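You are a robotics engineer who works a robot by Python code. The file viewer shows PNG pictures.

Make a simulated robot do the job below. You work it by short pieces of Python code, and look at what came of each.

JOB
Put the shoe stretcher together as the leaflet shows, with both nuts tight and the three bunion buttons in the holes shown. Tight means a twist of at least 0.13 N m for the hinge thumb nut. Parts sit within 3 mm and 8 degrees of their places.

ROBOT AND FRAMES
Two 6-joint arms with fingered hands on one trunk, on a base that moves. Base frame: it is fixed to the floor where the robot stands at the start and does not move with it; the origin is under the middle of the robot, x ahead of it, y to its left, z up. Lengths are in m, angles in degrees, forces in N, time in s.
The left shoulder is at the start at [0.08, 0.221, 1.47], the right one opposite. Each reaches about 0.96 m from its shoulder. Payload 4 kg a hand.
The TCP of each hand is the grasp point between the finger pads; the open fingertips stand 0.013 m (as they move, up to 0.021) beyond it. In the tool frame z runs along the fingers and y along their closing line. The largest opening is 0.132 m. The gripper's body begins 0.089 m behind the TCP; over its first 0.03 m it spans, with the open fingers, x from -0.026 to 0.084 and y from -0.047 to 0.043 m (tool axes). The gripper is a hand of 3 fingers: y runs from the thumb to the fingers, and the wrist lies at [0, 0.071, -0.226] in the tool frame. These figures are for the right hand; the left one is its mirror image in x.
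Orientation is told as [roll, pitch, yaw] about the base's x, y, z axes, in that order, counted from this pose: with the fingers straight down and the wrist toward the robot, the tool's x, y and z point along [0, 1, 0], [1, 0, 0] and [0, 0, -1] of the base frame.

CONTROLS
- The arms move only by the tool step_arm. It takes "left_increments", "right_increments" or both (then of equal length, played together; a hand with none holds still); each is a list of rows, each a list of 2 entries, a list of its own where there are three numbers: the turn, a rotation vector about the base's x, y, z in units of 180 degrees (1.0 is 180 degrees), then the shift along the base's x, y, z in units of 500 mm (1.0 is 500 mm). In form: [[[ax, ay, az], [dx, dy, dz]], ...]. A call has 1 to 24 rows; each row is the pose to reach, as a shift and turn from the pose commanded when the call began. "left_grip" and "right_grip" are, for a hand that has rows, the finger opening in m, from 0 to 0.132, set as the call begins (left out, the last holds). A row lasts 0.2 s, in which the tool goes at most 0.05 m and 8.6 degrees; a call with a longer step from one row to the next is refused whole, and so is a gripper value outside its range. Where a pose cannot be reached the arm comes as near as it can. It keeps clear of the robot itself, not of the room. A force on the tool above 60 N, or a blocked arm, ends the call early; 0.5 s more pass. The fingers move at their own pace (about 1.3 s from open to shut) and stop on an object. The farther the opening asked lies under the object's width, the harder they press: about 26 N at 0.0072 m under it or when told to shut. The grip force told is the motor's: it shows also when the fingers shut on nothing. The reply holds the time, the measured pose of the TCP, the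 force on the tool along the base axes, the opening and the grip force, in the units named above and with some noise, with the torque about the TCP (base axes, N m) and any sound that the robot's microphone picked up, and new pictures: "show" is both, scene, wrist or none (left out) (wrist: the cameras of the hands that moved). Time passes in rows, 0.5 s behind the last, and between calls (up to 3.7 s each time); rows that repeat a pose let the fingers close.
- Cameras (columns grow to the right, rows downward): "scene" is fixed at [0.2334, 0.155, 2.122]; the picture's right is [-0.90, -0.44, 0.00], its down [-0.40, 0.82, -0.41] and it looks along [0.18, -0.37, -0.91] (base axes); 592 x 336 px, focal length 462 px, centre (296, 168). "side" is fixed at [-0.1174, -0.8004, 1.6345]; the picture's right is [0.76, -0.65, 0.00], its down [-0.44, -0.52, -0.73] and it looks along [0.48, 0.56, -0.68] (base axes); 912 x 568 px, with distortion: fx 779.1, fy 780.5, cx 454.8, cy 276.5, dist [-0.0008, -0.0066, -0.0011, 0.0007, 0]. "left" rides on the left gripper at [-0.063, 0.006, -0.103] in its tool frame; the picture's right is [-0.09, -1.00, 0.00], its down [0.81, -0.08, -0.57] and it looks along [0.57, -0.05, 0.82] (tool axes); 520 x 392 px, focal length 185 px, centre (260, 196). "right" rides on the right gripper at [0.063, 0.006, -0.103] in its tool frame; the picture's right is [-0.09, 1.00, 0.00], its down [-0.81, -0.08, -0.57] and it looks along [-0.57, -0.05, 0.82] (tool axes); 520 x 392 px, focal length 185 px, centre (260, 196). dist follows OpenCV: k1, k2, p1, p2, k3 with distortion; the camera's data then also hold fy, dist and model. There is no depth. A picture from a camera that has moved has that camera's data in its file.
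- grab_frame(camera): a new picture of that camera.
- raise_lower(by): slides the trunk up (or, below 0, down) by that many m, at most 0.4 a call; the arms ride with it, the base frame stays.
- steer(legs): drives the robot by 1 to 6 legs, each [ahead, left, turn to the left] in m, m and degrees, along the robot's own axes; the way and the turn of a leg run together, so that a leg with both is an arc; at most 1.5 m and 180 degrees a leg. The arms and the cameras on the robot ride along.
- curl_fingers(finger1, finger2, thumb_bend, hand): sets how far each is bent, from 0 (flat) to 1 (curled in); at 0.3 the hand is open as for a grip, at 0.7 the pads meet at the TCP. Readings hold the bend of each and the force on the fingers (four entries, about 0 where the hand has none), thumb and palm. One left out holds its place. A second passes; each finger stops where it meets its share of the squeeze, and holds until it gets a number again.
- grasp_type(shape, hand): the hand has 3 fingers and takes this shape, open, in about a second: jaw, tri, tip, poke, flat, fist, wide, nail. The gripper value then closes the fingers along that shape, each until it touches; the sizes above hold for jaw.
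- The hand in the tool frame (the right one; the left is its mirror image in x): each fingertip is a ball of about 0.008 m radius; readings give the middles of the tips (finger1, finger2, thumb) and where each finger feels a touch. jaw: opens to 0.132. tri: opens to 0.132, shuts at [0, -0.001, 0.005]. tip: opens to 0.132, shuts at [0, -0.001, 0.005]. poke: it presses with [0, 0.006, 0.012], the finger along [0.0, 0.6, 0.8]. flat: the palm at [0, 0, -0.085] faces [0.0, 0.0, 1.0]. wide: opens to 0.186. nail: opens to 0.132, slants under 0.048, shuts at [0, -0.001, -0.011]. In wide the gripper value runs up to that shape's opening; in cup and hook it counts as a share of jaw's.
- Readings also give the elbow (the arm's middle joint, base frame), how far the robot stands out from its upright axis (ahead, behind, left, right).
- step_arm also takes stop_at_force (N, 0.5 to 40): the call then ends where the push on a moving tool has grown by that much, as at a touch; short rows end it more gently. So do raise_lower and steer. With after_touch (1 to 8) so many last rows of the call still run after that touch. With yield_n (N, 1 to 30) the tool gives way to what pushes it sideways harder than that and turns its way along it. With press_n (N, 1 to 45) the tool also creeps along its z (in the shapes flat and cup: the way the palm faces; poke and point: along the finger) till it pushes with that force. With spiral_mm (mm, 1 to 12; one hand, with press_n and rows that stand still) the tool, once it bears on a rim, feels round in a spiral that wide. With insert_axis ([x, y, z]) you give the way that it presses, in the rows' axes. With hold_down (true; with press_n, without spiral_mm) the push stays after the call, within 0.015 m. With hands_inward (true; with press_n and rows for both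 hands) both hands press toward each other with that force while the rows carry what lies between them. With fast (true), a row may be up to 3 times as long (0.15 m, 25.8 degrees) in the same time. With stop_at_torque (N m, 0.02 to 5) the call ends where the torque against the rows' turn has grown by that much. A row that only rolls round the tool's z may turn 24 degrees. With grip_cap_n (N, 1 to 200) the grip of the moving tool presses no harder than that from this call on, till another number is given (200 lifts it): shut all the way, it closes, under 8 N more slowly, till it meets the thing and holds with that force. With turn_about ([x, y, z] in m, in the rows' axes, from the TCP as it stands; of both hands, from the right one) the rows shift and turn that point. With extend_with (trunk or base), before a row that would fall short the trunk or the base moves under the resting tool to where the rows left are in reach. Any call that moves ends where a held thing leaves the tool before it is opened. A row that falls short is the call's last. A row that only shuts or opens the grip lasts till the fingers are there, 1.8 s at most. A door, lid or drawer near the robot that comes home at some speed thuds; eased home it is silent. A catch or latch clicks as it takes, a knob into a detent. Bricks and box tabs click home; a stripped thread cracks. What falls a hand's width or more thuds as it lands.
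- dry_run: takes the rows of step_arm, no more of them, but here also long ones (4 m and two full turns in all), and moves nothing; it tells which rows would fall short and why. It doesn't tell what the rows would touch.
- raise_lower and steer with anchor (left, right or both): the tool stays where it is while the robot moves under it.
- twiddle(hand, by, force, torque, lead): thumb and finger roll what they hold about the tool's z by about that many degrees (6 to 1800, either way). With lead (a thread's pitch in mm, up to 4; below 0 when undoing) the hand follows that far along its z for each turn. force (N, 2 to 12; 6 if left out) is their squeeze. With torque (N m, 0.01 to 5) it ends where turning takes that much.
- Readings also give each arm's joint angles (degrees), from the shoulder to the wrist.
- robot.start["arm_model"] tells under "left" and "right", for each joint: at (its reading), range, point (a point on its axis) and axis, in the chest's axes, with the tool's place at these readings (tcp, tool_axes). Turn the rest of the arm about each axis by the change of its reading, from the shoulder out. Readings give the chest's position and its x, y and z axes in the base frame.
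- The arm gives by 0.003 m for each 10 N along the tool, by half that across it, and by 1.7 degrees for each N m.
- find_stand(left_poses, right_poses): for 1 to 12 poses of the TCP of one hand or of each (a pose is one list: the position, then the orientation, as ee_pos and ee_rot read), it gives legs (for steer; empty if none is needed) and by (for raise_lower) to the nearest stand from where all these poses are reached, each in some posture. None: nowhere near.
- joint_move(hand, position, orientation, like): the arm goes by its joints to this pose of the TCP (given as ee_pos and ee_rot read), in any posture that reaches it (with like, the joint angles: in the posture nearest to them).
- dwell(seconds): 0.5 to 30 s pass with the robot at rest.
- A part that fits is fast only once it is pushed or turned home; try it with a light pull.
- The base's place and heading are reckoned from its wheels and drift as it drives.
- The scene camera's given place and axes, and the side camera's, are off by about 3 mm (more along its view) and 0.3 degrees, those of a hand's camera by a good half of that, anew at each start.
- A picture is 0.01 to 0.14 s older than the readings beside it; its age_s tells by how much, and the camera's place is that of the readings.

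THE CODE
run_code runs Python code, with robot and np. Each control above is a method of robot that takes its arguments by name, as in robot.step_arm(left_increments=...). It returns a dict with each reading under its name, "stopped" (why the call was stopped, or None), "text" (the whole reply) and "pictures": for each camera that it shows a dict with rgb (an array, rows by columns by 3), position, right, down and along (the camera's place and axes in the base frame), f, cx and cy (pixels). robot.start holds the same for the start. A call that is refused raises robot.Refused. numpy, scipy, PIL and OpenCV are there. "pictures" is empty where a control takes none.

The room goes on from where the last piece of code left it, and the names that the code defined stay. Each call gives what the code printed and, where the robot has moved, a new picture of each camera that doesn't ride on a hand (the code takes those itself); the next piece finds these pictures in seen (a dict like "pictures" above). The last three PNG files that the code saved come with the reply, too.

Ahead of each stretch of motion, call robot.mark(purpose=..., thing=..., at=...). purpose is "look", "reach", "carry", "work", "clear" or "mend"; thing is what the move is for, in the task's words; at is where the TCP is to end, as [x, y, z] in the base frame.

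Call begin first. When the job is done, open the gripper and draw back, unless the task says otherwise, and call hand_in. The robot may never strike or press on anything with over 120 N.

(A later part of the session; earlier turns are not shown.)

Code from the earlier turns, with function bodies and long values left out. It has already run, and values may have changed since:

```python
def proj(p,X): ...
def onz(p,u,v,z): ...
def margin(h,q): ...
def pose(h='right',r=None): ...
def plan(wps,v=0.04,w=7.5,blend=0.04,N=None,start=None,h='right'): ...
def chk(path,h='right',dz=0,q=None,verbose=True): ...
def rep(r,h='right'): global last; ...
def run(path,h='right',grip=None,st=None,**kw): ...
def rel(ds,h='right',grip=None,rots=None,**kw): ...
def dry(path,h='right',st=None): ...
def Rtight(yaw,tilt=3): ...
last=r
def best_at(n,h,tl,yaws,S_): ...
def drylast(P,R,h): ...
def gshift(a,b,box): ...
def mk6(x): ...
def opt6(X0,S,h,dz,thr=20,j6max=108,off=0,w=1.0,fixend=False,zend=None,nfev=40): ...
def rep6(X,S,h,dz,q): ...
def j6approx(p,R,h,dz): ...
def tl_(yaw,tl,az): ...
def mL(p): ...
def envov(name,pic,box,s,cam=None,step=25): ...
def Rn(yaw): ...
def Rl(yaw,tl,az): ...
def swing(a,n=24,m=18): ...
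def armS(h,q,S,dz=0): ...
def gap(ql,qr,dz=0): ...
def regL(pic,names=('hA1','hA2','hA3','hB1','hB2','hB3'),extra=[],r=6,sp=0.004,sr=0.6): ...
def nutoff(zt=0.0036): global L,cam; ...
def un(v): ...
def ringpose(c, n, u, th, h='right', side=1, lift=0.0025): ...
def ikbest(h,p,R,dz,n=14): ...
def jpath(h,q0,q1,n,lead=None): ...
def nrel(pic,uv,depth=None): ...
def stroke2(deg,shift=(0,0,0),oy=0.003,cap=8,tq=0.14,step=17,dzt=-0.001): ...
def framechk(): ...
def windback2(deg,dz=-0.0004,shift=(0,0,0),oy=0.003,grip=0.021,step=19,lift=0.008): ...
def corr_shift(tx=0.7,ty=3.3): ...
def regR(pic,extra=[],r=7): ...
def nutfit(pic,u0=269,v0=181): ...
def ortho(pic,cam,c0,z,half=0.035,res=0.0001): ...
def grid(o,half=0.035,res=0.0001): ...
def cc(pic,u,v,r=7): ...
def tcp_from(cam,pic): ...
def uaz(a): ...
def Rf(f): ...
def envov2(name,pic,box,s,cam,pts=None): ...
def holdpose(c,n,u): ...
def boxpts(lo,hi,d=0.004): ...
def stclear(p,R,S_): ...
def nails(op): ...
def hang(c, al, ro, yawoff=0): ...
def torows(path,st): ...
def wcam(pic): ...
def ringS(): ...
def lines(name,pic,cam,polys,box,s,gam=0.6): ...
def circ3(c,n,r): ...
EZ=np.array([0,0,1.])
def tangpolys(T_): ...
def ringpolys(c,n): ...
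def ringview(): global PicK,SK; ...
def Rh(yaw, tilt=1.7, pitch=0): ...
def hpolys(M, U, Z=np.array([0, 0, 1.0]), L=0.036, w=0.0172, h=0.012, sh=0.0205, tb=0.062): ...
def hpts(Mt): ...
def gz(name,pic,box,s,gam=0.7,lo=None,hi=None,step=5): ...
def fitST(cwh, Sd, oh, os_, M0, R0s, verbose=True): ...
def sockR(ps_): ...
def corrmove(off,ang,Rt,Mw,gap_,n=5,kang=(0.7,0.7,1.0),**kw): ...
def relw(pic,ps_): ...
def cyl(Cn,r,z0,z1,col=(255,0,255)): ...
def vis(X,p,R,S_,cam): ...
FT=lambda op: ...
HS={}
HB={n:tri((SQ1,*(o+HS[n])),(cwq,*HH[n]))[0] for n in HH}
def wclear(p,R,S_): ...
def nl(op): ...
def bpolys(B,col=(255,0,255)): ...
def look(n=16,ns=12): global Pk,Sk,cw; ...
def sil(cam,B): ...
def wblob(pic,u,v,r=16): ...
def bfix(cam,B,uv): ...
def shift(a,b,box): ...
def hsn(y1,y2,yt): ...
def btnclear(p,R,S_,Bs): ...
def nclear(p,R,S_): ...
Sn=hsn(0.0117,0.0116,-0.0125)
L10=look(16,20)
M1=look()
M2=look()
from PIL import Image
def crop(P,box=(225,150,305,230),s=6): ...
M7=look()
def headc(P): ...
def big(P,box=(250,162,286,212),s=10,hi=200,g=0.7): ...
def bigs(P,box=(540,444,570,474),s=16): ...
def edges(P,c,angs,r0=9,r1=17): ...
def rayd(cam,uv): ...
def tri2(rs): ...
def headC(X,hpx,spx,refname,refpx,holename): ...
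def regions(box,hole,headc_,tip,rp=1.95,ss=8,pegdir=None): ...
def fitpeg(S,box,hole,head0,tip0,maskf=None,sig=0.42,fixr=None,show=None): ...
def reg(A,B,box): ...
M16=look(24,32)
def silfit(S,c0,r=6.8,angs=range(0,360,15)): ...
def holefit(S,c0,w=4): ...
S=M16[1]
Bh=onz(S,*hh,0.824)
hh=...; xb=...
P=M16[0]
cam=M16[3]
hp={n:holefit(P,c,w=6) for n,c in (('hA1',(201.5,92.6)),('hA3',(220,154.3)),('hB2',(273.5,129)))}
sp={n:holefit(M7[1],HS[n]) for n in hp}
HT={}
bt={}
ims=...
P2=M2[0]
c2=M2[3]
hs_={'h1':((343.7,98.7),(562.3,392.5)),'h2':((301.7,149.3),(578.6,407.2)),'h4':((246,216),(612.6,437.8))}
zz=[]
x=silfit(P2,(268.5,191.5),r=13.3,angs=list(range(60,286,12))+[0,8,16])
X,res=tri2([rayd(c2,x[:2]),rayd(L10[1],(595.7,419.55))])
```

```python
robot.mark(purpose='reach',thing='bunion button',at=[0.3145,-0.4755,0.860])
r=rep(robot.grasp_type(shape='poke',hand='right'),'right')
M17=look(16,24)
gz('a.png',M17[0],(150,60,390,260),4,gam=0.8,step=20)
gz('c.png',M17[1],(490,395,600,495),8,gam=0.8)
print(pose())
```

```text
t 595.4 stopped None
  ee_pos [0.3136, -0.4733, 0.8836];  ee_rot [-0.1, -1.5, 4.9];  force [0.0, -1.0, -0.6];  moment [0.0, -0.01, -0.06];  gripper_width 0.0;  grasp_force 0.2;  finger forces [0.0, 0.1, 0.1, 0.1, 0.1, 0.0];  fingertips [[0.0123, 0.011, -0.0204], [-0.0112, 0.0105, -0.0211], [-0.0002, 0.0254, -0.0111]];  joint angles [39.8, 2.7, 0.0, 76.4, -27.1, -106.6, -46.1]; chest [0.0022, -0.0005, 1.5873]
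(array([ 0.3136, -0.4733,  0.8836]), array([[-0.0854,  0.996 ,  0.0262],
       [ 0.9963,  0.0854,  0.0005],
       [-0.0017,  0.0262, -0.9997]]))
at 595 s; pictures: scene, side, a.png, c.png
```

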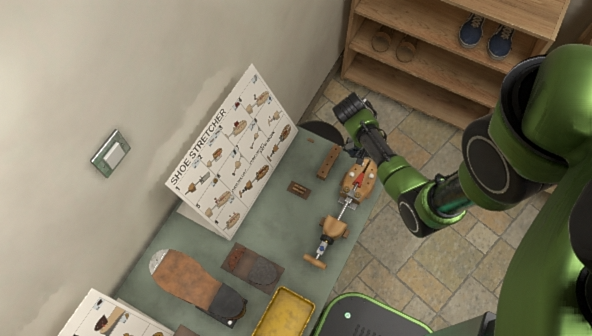

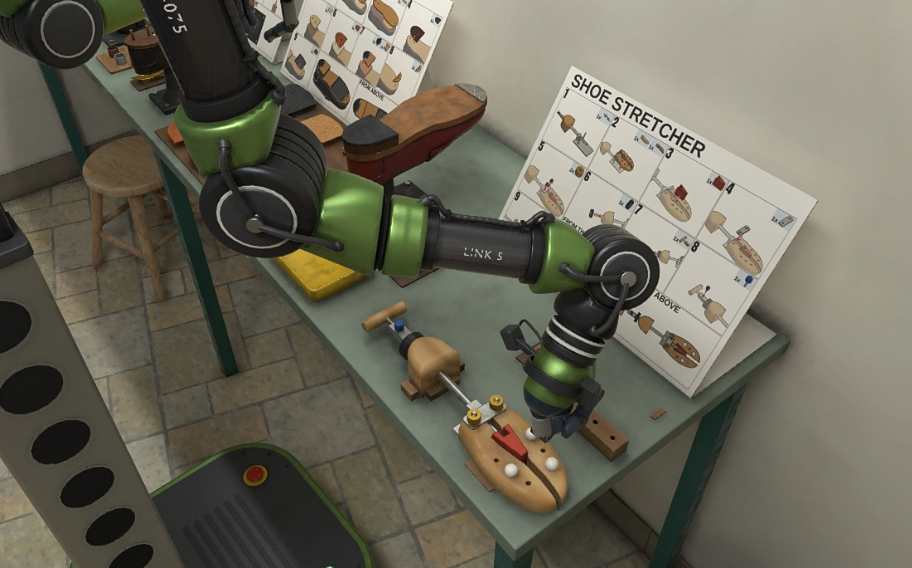

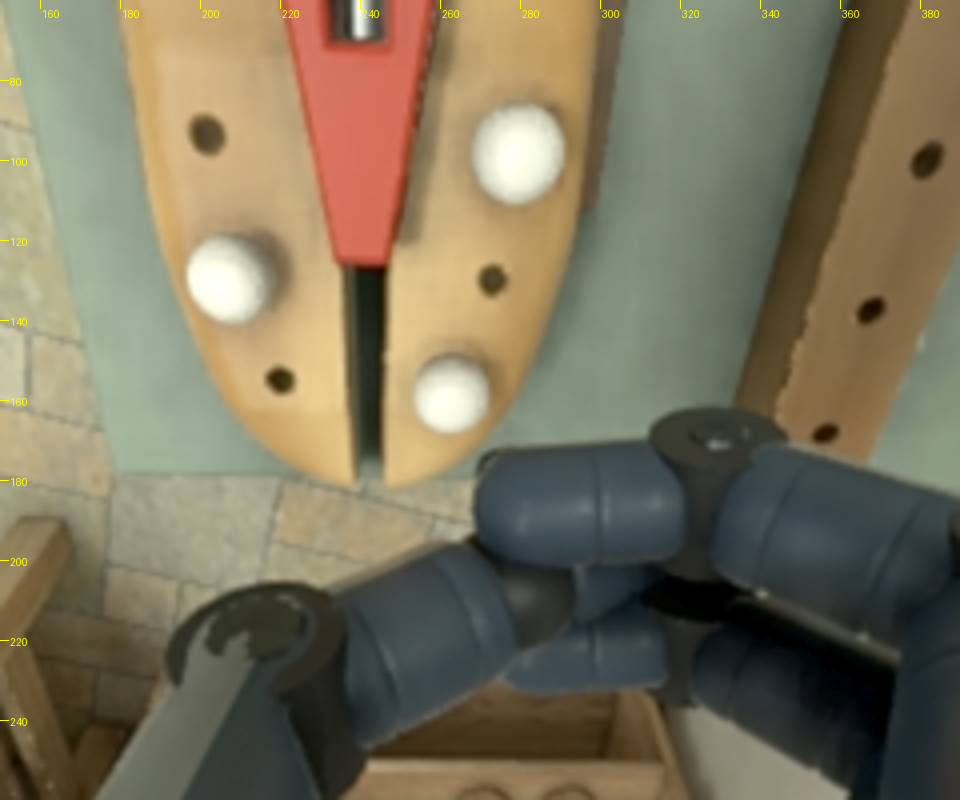

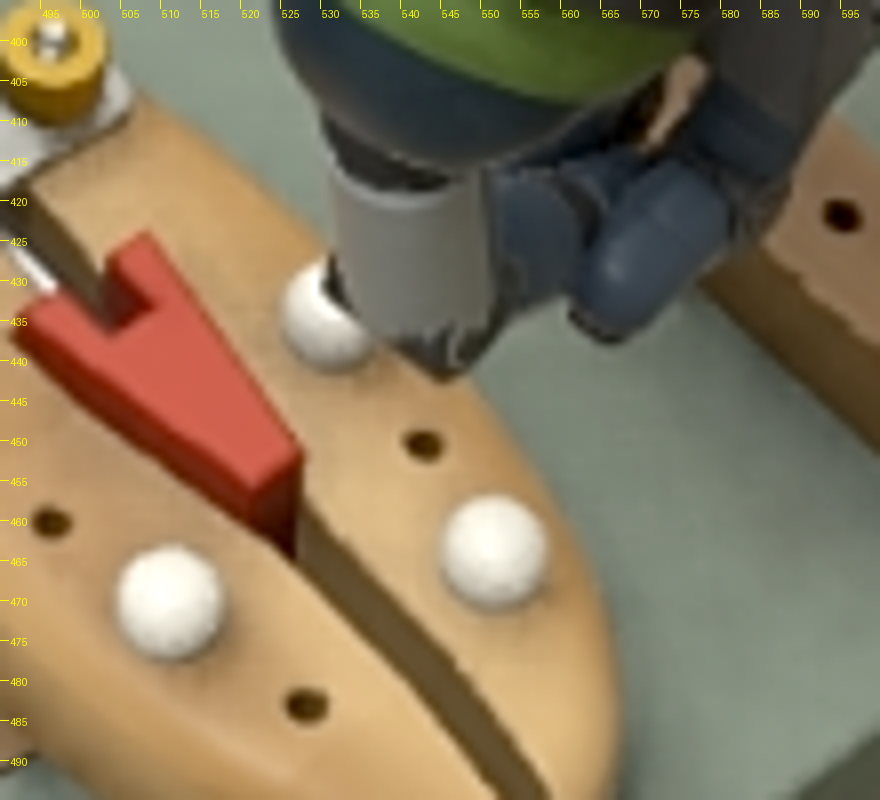

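```python
print(last['text'])
g=robot.grab_frame(camera='right')
print(g.get('text'))
print({k:v for k,v in g.items() if k not in('pictures','text')})
Image.fromarray((255*(g['pictures']['right']['rgb']/255.)**0.6).astype(np.uint8)).resize((1040,784),Image.BICUBIC).save('a.png')
```

```text
time: 595.4
left_ee_pos: [0.4321, 0.3357, 1.0552]
left_ee_rot: [-7.3, -25.3, 123.0]
left_force: [0.7, -0.2, 0.2]
left_moment: [-0.01, -0.02, -0.02]
left_gripper_width: 0.0204
left_grasp_force: 0.0
left_shape: jaw
left_bend: [0.64, 0.64, 0.64]
left_finger forces: [0.0, 0.1, 0.0, 0.0, 0.1, 0.1]
left_fingertips: [[-0.0124, 0.0176, 0.0045], [0.0116, 0.0179, 0.005], [-0.0003, -0.0193, 0.003]]
left_joint angles: [11.9, -3.3, 0.0, 112.9, 11.9, -98.5, 110.1]
left_elbow: [0.0957, 0.224, 1.2103]
right_ee_pos: [0.3136, -0.4733, 0.8836]
right_ee_rot: [-0.1, -1.5, 4.9]
right_force: [0.0, -1.0, -0.6]
right_moment: [0.0, -0.01, -0.06]
right_gripper_width: 0.0
right_grasp_force: 0.2
right_shape: poke
right_bend: [0.76, 0.76, 0.71]
right_finger forces: [0.0, 0.1, 0.1, 0.1, 0.1, 0.0]
right_fingertips: [[0.0123, 0.011, -0.0204], [-0.0112, 0.0105, -0.0211], [-0.0002, 0.0254, -0.0111]]
right_joint angles: [39.8, 2.7, 0.0, 76.4, -27.1, -106.6, -46.1]
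right_elbow: [0.1247, -0.2546, 1.2103]
trunk travel left (down, up): [-0.839, 0.001]
robot x, y, heading: [0.0001, 0.0015, -0.0]
stands out: [0.526, 0.29, 0.376, 0.526]
chest position: [0.0022, -0.0005, 1.5873]
chest axes: [[1.0, 0.0, -0.0016], [0.0, 1.0, 0.0004], [0.0016, -0.0004, 1.0]]
taken
{'stopped': None, 'taken': ''}
at 595 s; pictures: a.png
```

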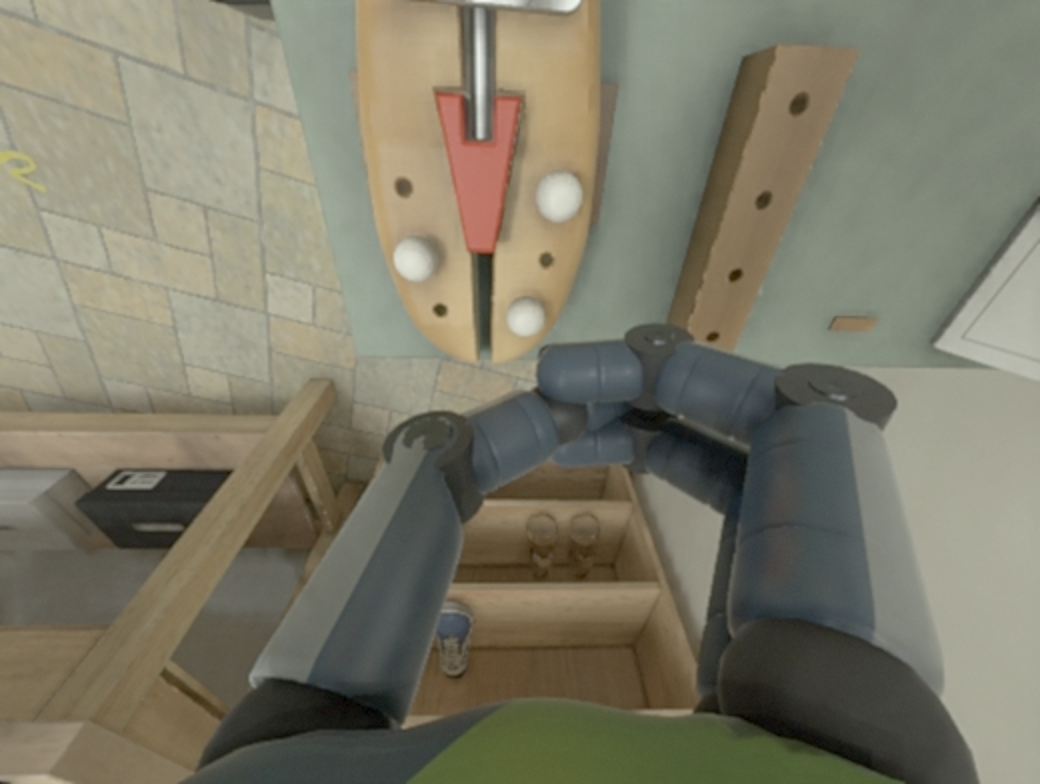

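```python
rel([[0,-0.0005*k/4,-0.008*k/4] for k in (1,2,3,4)],grip_cap_n=200)
print([l for l in last['text'].split('\n') if 'right_bend' in l or 'right_shape' in l])
M18=look(12,16)
gz('a.png',M18[0],(150,60,390,260),4,gam=0.8,step=20)
gz('c.png',M18[1],(490,395,600,495),8,gam=0.8)
```

```text
t 596.6 stopped None
  ee_pos [0.314, -0.4728, 0.8766];  ee_rot [-0.1, -1.5, 4.9];  force [0.6, -0.9, -0.8];  moment [0.0, -0.01, 0.01];  gripper_width 0.0;  grasp_force 0.0;  finger forces [0.1, 0.1, 0.0, 0.0, 0.1, 0.0];  fingertips [[0.0119, 0.0125, -0.0228], [-0.0117, 0.0119, -0.0229], [0.0005, 0.027, -0.0144]];  joint angles [39.7, 3.2, 0.0, 74.5, -26.9, -105.3, -45.4]; chest [0.0023, -0.0005, 1.5873]
  | right joints allow a turn about the tool's z of: [230.0, -120.0]
['right_shape: poke', 'right_bend: [0.76, 0.76, 0.76]']
at 597 s; pictures: scene, side, a.png, c.png
```

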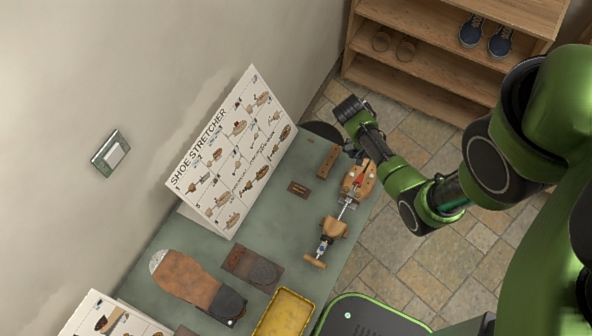

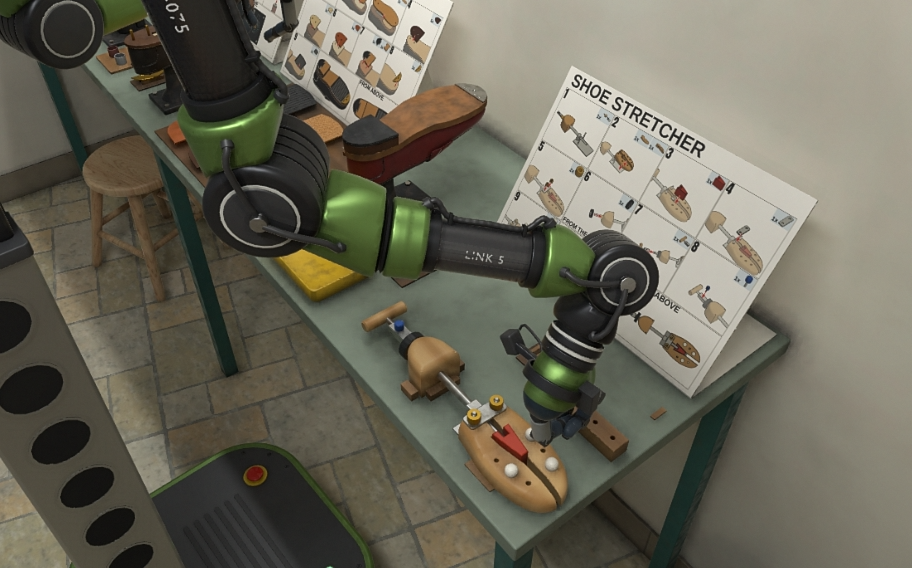

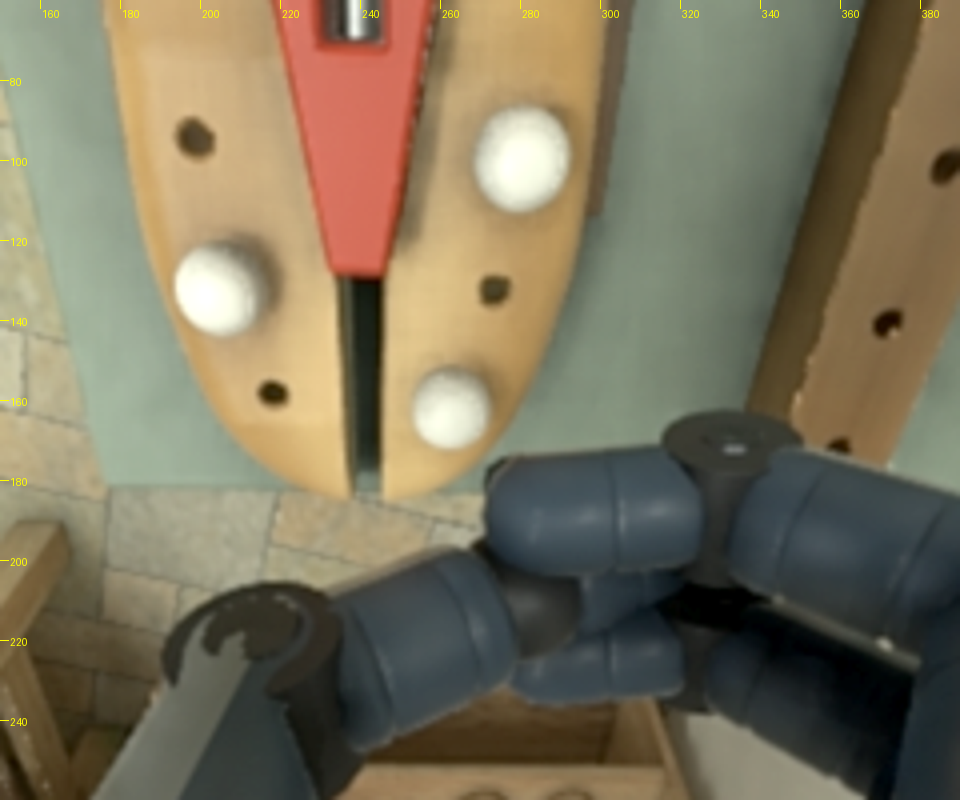

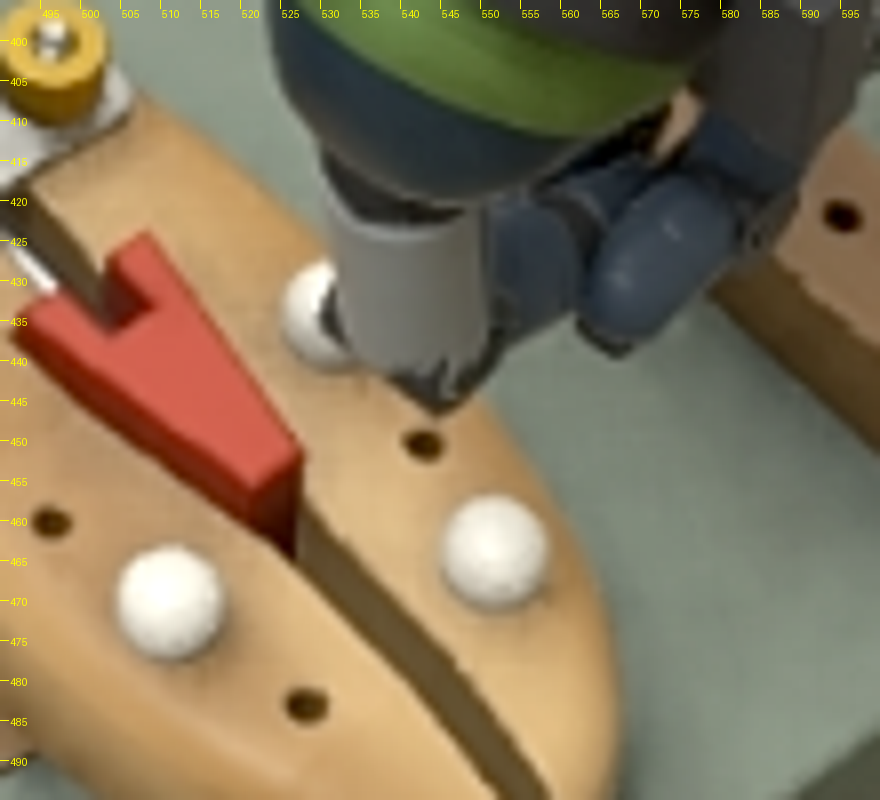

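```python
p,R=pose();cam=M18[3]
def ontoolx(uv,x):
    o_,d_=rayd(cam,uv);ot=R.T@(o_-p);dt=R.T@d_;return ot+dt*((x-ot[0])/dt[0])
for n,uv,x in (('thumb distal joint',(283,210),0),('thumb mid link centre',(255,217),0),('thumb mid joint cap',(211,218.5),0.0125),('thumb mid joint',(222,232),0),('f1 tip',(285,188),0.012),('f1 joint cap',(333.5,171.5),0.023)):
    print(n,(ontoolx(uv,x)*1e3).round(1))
print('thumb tip px',proj(cam,p+R@np.array([0.0005,0.027,-0.0144])),'f1',proj(cam,p+R@np.array([0.0119,0.0125,-0.0228])))
print(Sn[20:].round(4))
gz('a.png',M18[0],(170,150,360,270),6,gam=0.6,step=10)
```

```text
thumb distal joint [  0.   10.2 -27.7]
thumb mid link centre [  0.   -4.3 -31.6]
thumb mid joint cap [ 12.5 -20.8 -44.8]
thumb mid joint [  0.  -19.6 -40.6]
f1 tip [ 12.   11.6 -25.5]
f1 joint cap [ 23.   31.2 -32.6]
thumb tip px [310.2514 192.3151] f1 [286.157  185.1174]
[[ 0.0165  0.0057 -0.003   0.0003]
 [-0.012   0.0116 -0.011   0.008 ]
 [-0.012   0.017  -0.0128  0.0085]
 [-0.012   0.0224 -0.0146  0.009 ]
 [-0.012   0.0278 -0.0164  0.0095]
 [-0.012   0.0332 -0.0182  0.01  ]
 [-0.012   0.0386 -0.02    0.0105]
 [-0.012   0.0386 -0.02    0.0105]
 [-0.012   0.0419 -0.0264  0.0108]
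 [-0.012   0.0452 -0.0328  0.0111]
 [-0.012   0.0484 -0.0392  0.0114]
 [-0.012   0.0517 -0.0456  0.0117]
 [-0.012   0.055  -0.052   0.012 ]
 [-0.012   0.055  -0.052   0.012 ]
 [-0.012   0.05   -0.0596  0.0122]
 [-0.012   0.045  -0.0672  0.0124]
 [-0.012   0.04   -0.0748  0.0126]
 [-0.012   0.035  -0.0824  0.0128]
 [-0.012   0.03   -0.09    0.013 ]
 [-0.0165  0.0056 -0.003   0.0003]
 [-0.012   0.0056 -0.003   0.0003]
 [-0.0075  0.0056 -0.003   0.0003]
 [ 0.     -0.0125 -0.012   0.008 ]
 [ 0.     -0.0169 -0.0154  0.0087]
 [ 0.     -0.0213 -0.0188  0.0094]
 [ 0.     -0.0257 -0.0222  0.0101]
 [ 0.     -0.0301 -0.0256  0.0108]
 [ 0.     -0.0345 -0.029   0.0115]
 [ 0.     -0.0345 -0.029   0.0115]
 [ 0.     -0.0336 -0.0412  0.0118]
 [ 0.     -0.0327 -0.0534  0.0121]
 [ 0.     -0.0318 -0.0656  0.0124]
 [ 0.     -0.0309 -0.0778  0.0127]
 [ 0.     -0.03   -0.09    0.013 ]
 [-0.0045 -0.0105 -0.002   0.0003]
 [ 0.     -0.0105 -0.002   0.0003]
 [ 0.0045 -0.0105 -0.002   0.0003]
 [ 0.     -0.018  -0.108   0.028 ]
 [ 0.     -0.009  -0.108   0.028 ]
 [ 0.      0.     -0.108   0.028 ]
 [ 0.      0.009  -0.108   0.028 ]
 [ 0.      0.018  -0.108   0.028 ]
 [ 0.     -0.01   -0.118   0.029 ]
 [ 0.     -0.0025 -0.1198  0.029 ]
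 [ 0.      0.005  -0.1215  0.029 ]
 [ 0.      0.0125 -0.1232  0.029 ]
 [ 0.      0.02   -0.125   0.029 ]
 [ 0.      0.012  -0.143   0.031 ]
 [ 0.      0.0202 -0.1548  0.0322]
 [ 0.      0.0285 -0.1665  0.0335]
 [ 0.      0.0368 -0.1783  0.0347]
 [ 0.      0.045  -0.19    0.036 ]
 [ 0.      0.071  -0.226   0.052 ]
 [ 0.03    0.004  -0.112   0.006 ]
 [ 0.039   0.0042 -0.111   0.006 ]
 [ 0.048   0.0045 -0.11    0.006 ]
 [ 0.057   0.0048 -0.109   0.006 ]
 [ 0.066   0.005  -0.108   0.006 ]
 [ 0.066   0.005  -0.108   0.014 ]
 [ 0.074   0.005  -0.118   0.014 ]
 [-0.04    0.     -0.112   0.011 ]
 [-0.04    0.     -0.124   0.011 ]
 [-0.04    0.     -0.136   0.011 ]]
at 597 s; pictures: a.png
```

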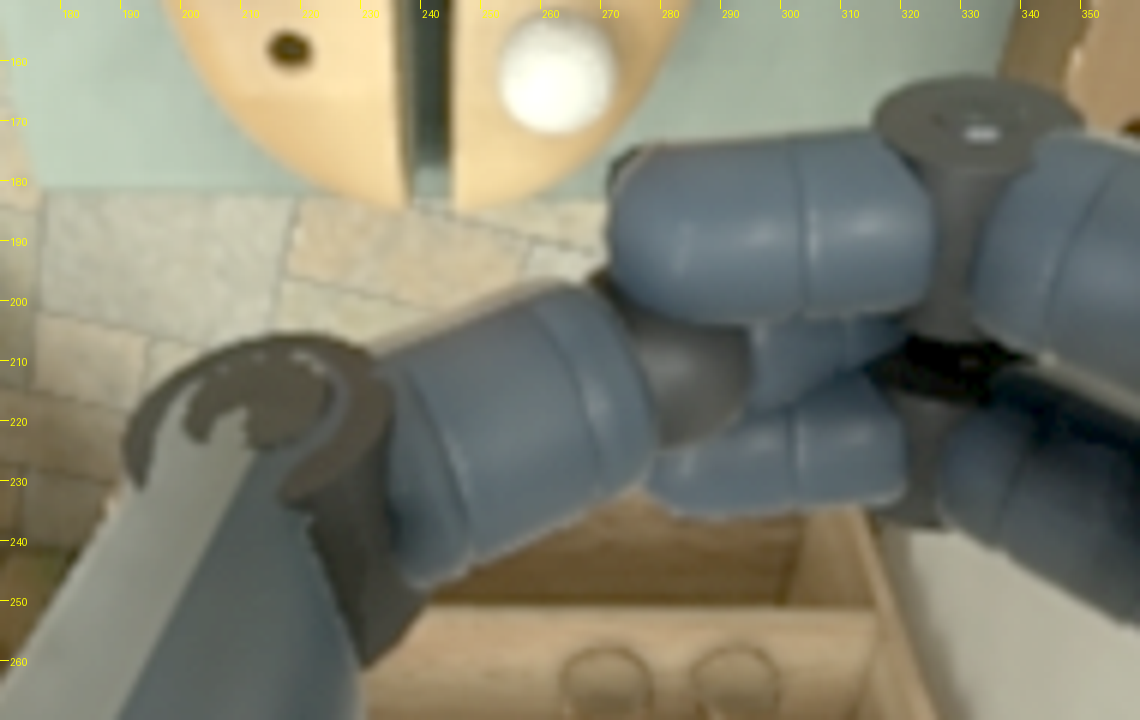

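```python
PK=np.array([0.0005,0.028,-0.0044])
x=silfit(M18[0],(262.7,162.6),r=10);print(x)
Cb=onz(cam,x[0],x[1],0.8397);print(Cb)
top=np.array([Cb[0],Cb[1],0.8465])
p,R=pose()
Rq=Rtight(5,0)
tgt=top+[0,0,0.004]-Rq@PK
path=plan([(tgt+[0,0,0.012],Rq),(tgt,Rq)],v=0.014,w=4,blend=0.008)
d=dry(path);print(d,len(path),tgt);assert 'every row' in d
robot.mark(purpose='reach',thing='bunion button',at=tgt.round(4).tolist())
run(path)
M19=look(16,24)
p,R=pose()
lines('a.png',M19[0],M19[3],[(circ3(p+R@np.array([0.0005,0.027,-0.0144]),np.array(M19[3]['along']),0.008),(255,0,255)),(circ3(top,EZ,0.002),(0,255,0))],(230,130,370,250),7)
gz('c.png',M19[1],(490,415,590,495),9,gam=0.8)
```

```text
[262.93 162.59   9.27   9.64]
[ 0.3155 -0.4753  0.8397]
every row is in reach 5 [ 0.2877 -0.4782  0.8461]
t 598.0 stopped None
  ee_pos [0.2871, -0.4791, 0.8452];  ee_rot [0.2, -0.5, 5.0];  force [0.1, 0.2, -0.4];  moment [0.0, 0.0, 0.01];  gripper_width 0.0;  grasp_force 0.1;  finger forces [0.1, 0.2, 0.0, 0.1, 0.0, 0.0];  fingertips [[0.0119, 0.0125, -0.0228], [-0.0117, 0.0119, -0.0229], [0.0005, 0.027, -0.0144]];  joint angles [42.6, 3.3, 0.0, 68.6, -28.2, -99.8, -45.5]; chest [0.0022, -0.0005, 1.5873]
  | right joints allow a turn about the tool's z of: [230.0, -120.0]
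at 598 s; pictures: scene, side, a.png, c.png
```

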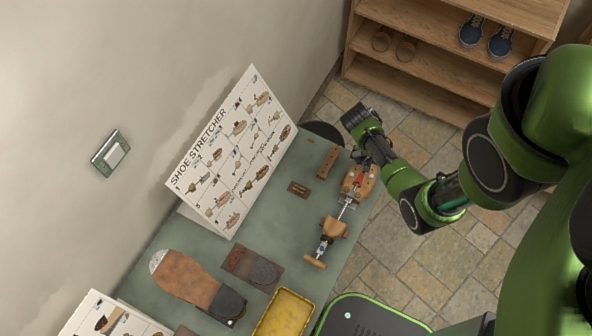

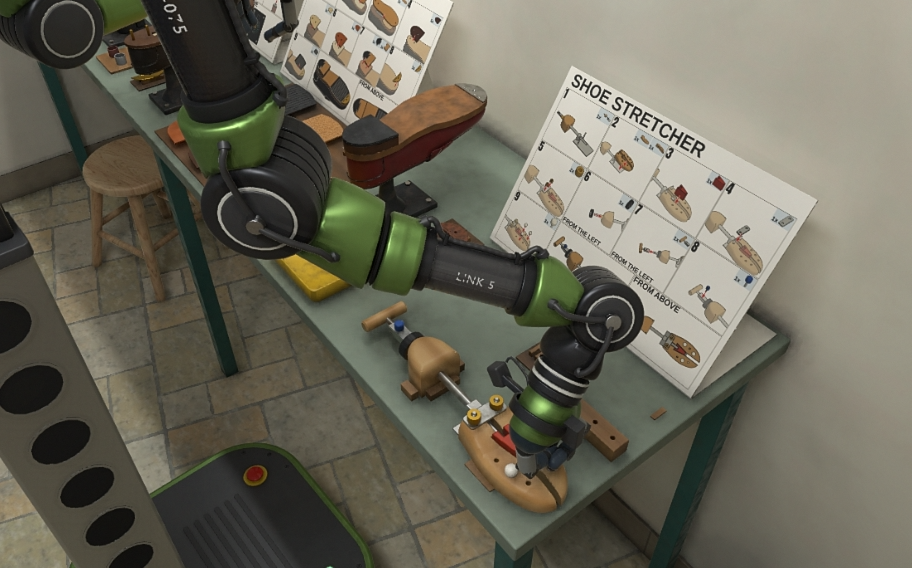

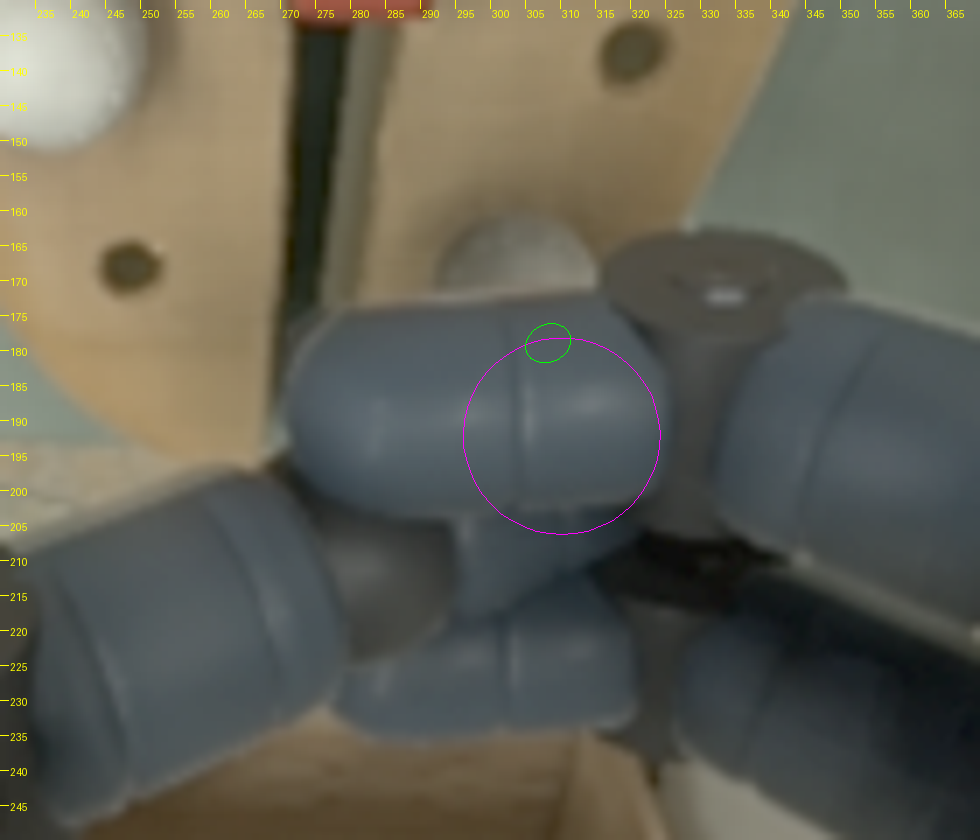

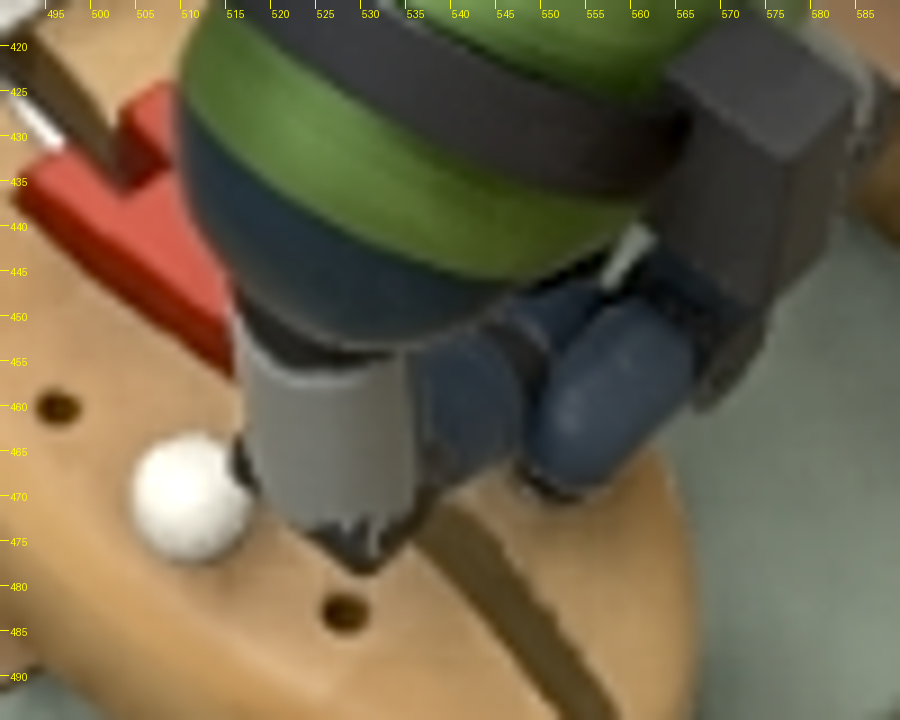

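```python
cam=M19[3];p,R=pose()
h2=onz(cam,*holefit(M19[0],(320.3,137.5),w=8),0.8331);a3=onz(cam,*holefit(M19[0],(248.7,168.3),w=8),0.8331)
h2o=onz(M18[3],*holefit(M18[0],(273.8,132.4),w=6),0.8331);a3o=onz(M18[3],*holefit(M18[0],(218.2,158.2),w=6),0.8331)
topn=top+((h2-h2o)+(a3-a3o))/2
off=topn-(p+R@PK);print((h2-h2o)*1e3,(a3-a3o)*1e3,off*1e3)
assert np.linalg.norm(off[:2])<0.004
robot.mark(purpose='work',thing='bunion button',at=(p+off+[0,0,-0.003]).round(4).tolist())
zs=np.r_[1,2,np.arange(3,15,0.8)]
r=rel([[off[0]*min(1,z/2),off[1]*min(1,z/2),-z*1e-3] for z in zs],stop_at_force=12)
print([l for l in last['text'].split('\n') if 'sound' in l.lower() or 'click' in l.lower() or 'hear' in l.lower()])
M20=look(12,16)
print((pose()[0]-p)*1e3)
Image.fromarray(np.hstack([big(X[0],(260,125,345,200),7,200,0.7) for X in (M19,M20)])).save('a.png')
print('toe moved',reg(M19[1],M20[1],(490,474,545,505)),'heel',reg(M19[1],M20[1],(400,335,460,395)))
```

```text
[-1.24   -0.3555  0.    ] [-0.7862 -0.3092  0.    ] [-0.3853  0.5652 -3.3459]
t 602.2 stopped stopped in row 17 (right hand): the force on the tool changed by as much as was asked; the commanded pose now lies on the row's line, as far along as the tool got
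  ee_pos [0.2867, -0.4794, 0.8375];  ee_rot [0.0, -0.9, 4.9];  force [-1.1, 0.4, 3.4];  moment [0.02, -0.1, 0.0];  gripper_width 0.0;  grasp_force 0.2;  finger forces [0.1, 0.0, 0.0, 0.1, 0.1, 0.0];  fingertips [[0.0122, 0.0134, -0.0243], [-0.0129, 0.0129, -0.0231], [0.0006, 0.0272, -0.0153]];  joint angles [42.8, 3.6, 0.0, 66.9, -28.1, -98.0, -44.7]; chest [0.0022, -0.0002, 1.5872]
  | right joints allow a turn about the tool's z of: [230.0, -120.0]
  | stopped in row 17 (right hand): the force on the tool changed by as much as was asked; the commanded pose now lies on the row's line, as far along as the tool got
[]
[-0.4 -0.3 -7.7]
toe moved [0.31 0.47 1.05] heel [0.01 0.02 1.  ]
at 602 s; pictures: scene, side, a.png
```

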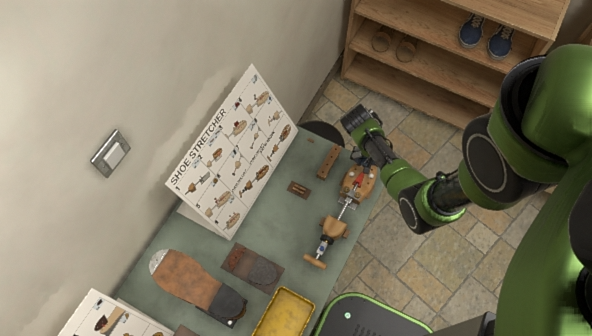

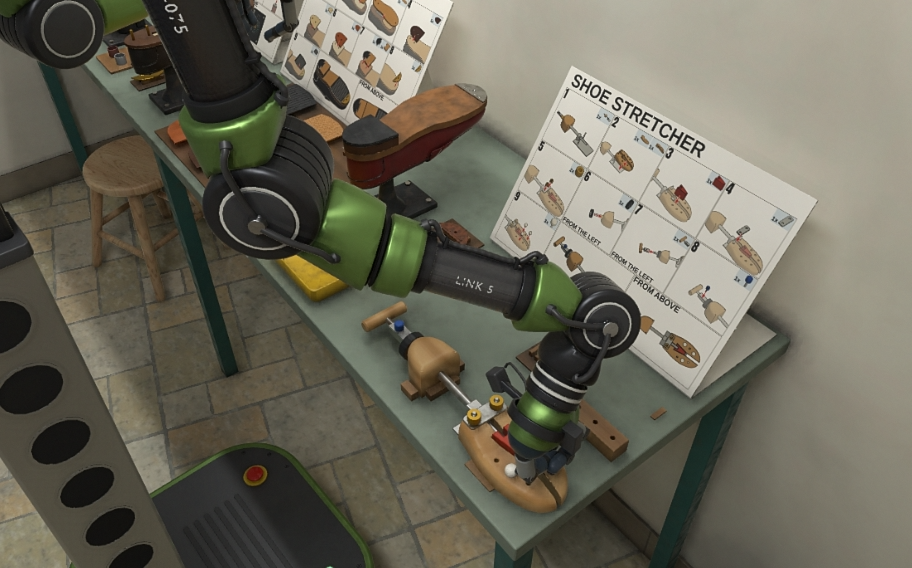

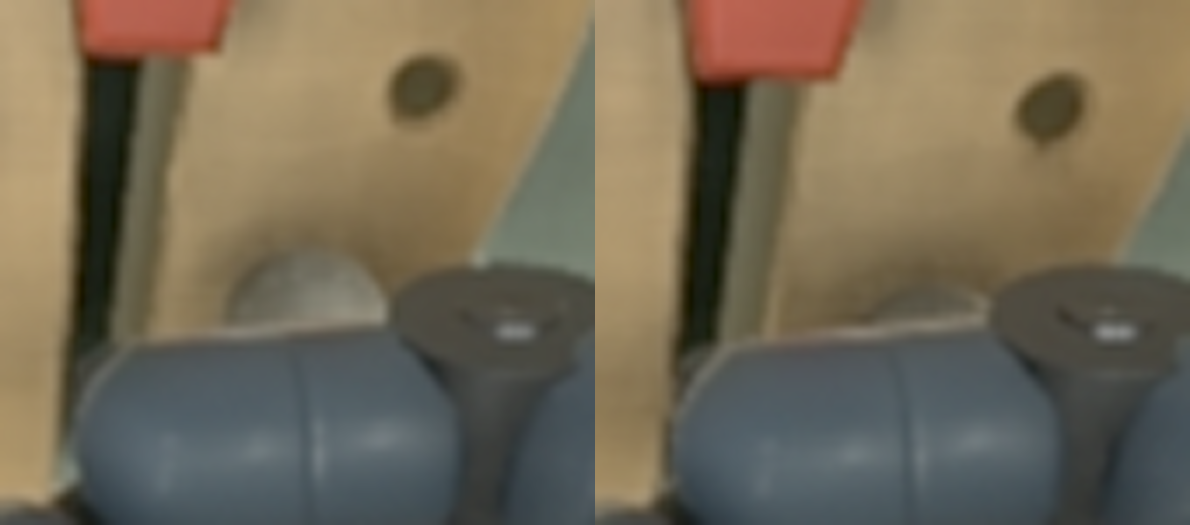

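```python
p,R=pose()
Rq=Rtight(8,0)
tg=np.array([0.300,-0.470,0.880])
path=[(p+[0,0,0.0015],R),(p+[0,0,0.004],R)]+plan([(p+[0,0,0.016],R),(tg,Rq)],v=0.016,w=5,blend=0.01,start=(p+[0,0,0.004],R))
d=dry(path);print(d,len(path));assert 'every row' in d
robot.mark(purpose='clear',thing='bunion button',at=tg.tolist())
run(path)
M21=look(24,32)
for X in (M18,M21):
    print([silfit(X[1],c0).tolist() for c0 in ((511.3,470.2),(551.7,464))],holefit(X[1],HS['hA3']).round(2),holefit(X[1],HS['hA1']).round(2))
print('button',reg(M18[1],M21[1],(544,456,560,472)),'tip',reg(M18[1],M21[1],(535,478,570,510)))
Image.fromarray(np.hstack([bigs(X[1],(530,445,575,485),14) for X in (M18,M21)])).save('a.png')
gz('b.png',M21[0],(150,60,390,260),4,gam=0.8,step=20)
```

```text
every row is in reach 7
t 603.9 stopped None
  ee_pos [0.2994, -0.4686, 0.8791];  ee_rot [0.0, 0.4, 8.3];  force [0.5, -0.7, -0.2];  moment [-0.02, 0.05, 0.02];  gripper_width 0.0;  grasp_force 0.0;  finger forces [0.0, 0.0, 0.1, 0.0, 0.0, 0.1];  fingertips [[0.0122, 0.0134, -0.0243], [-0.0129, 0.0129, -0.0231], [0.0006, 0.0272, -0.0153]];  joint angles [39.3, 1.5, 0.0, 76.4, -29.7, -105.6, -48.4]; chest [0.0021, -0.0004, 1.5873]
  | right joints allow a turn about the tool's z of: [30.0, -120.0]
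[[511.17, 470.26, 6.28, 6.67], [551.9, 463.67, 6.21, 6.6]] [528.23 483.27] [496.38 460.44]
[[511.16, 470.28, 6.28, 6.66], [552.19, 463.36, 6.38, 6.54]] [528.21 483.25] [496.38 460.44]
button [ 0.45 -0.47  1.11] tip [0.01 0.06 1.01]
at 604 s; pictures: scene, side, a.png, b.png
```

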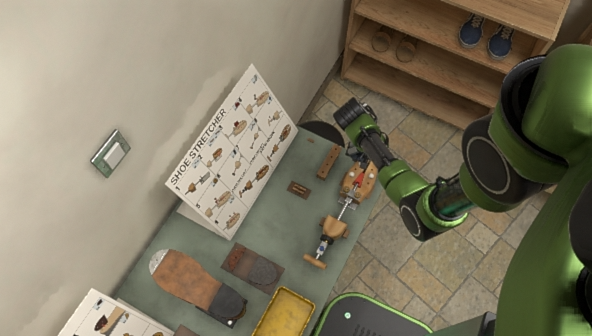

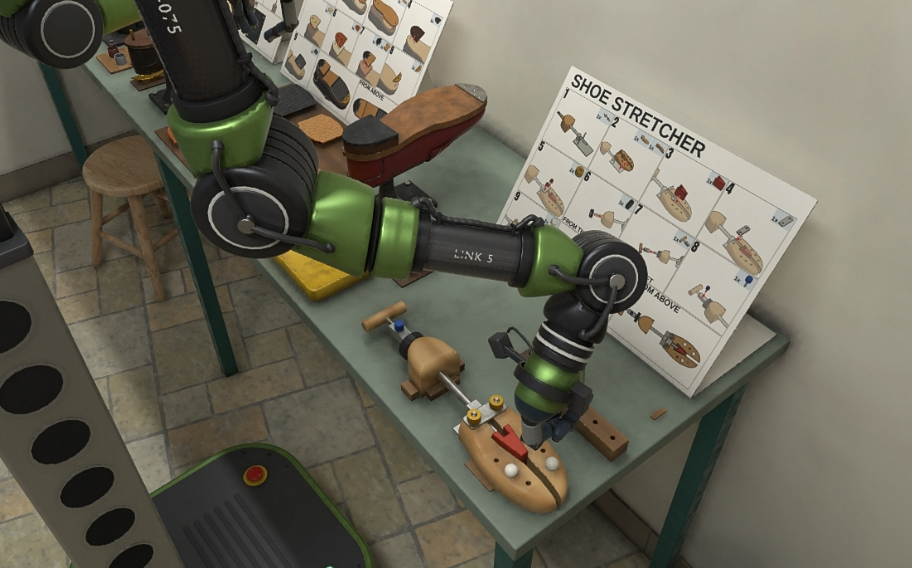

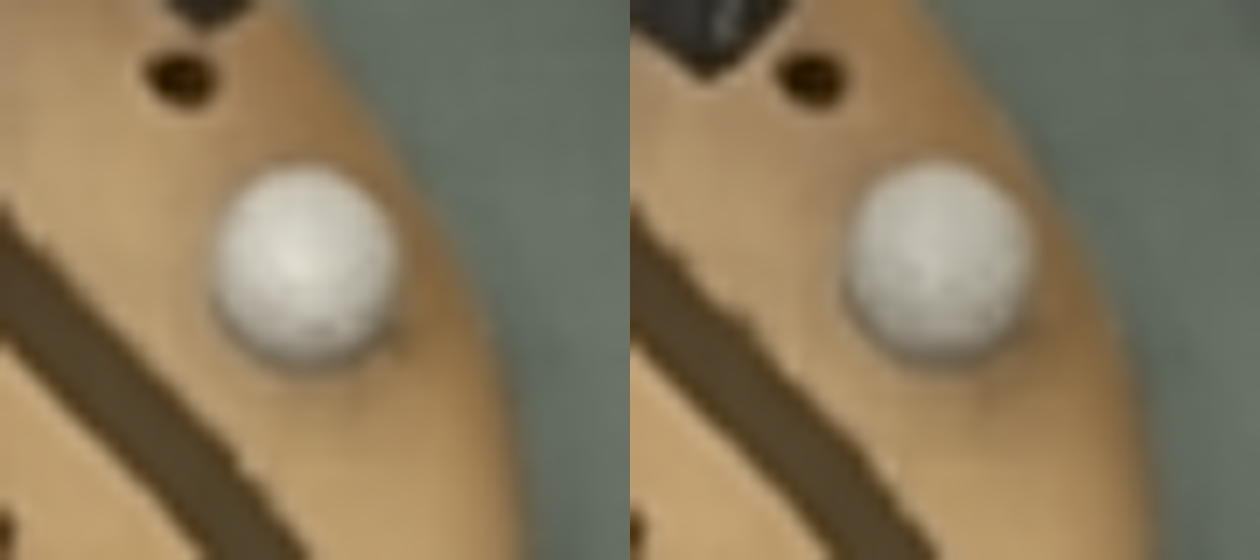

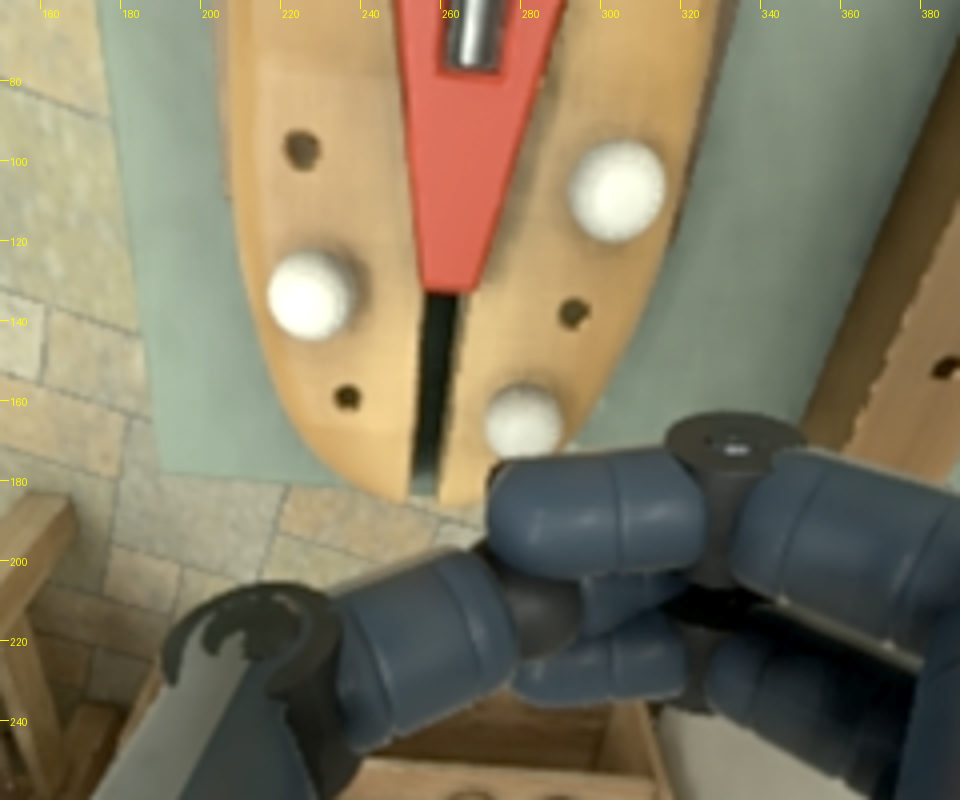

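```python
gz('a.png',M19[1],(625,295,715,385),10,gam=0.9,step=10)
print(robot.start['right_ee_pos'],robot.start['right_ee_rot'])
p,R=pose()
for tg,Rq in ((np.array([0.30,-0.42,1.06]),Rtight(35,22)),(np.array([0.33,-0.42,1.06]),Rtight(35,28))):
    path=plan([(p+[0,0.002,0.04],Rtight(16,6)),(tg,Rq)],v=0.036,w=7,blend=0.03)
    qs=chk(path,'right',0,None,verbose=False);print(len(path),[round(margin('right',q)) for q in qs],dry(path))
```

```text
[0.5295, -0.681, 1.0501] [0.0, 0.1, 0.0]
7 [10, 10, 9, 7, 5, 4, 3] every row is in reach
8 [10, 10, 10, 9, 7, 6, 4, 4] every row is in reach
at 604 s; pictures: scene, side, a.png
```

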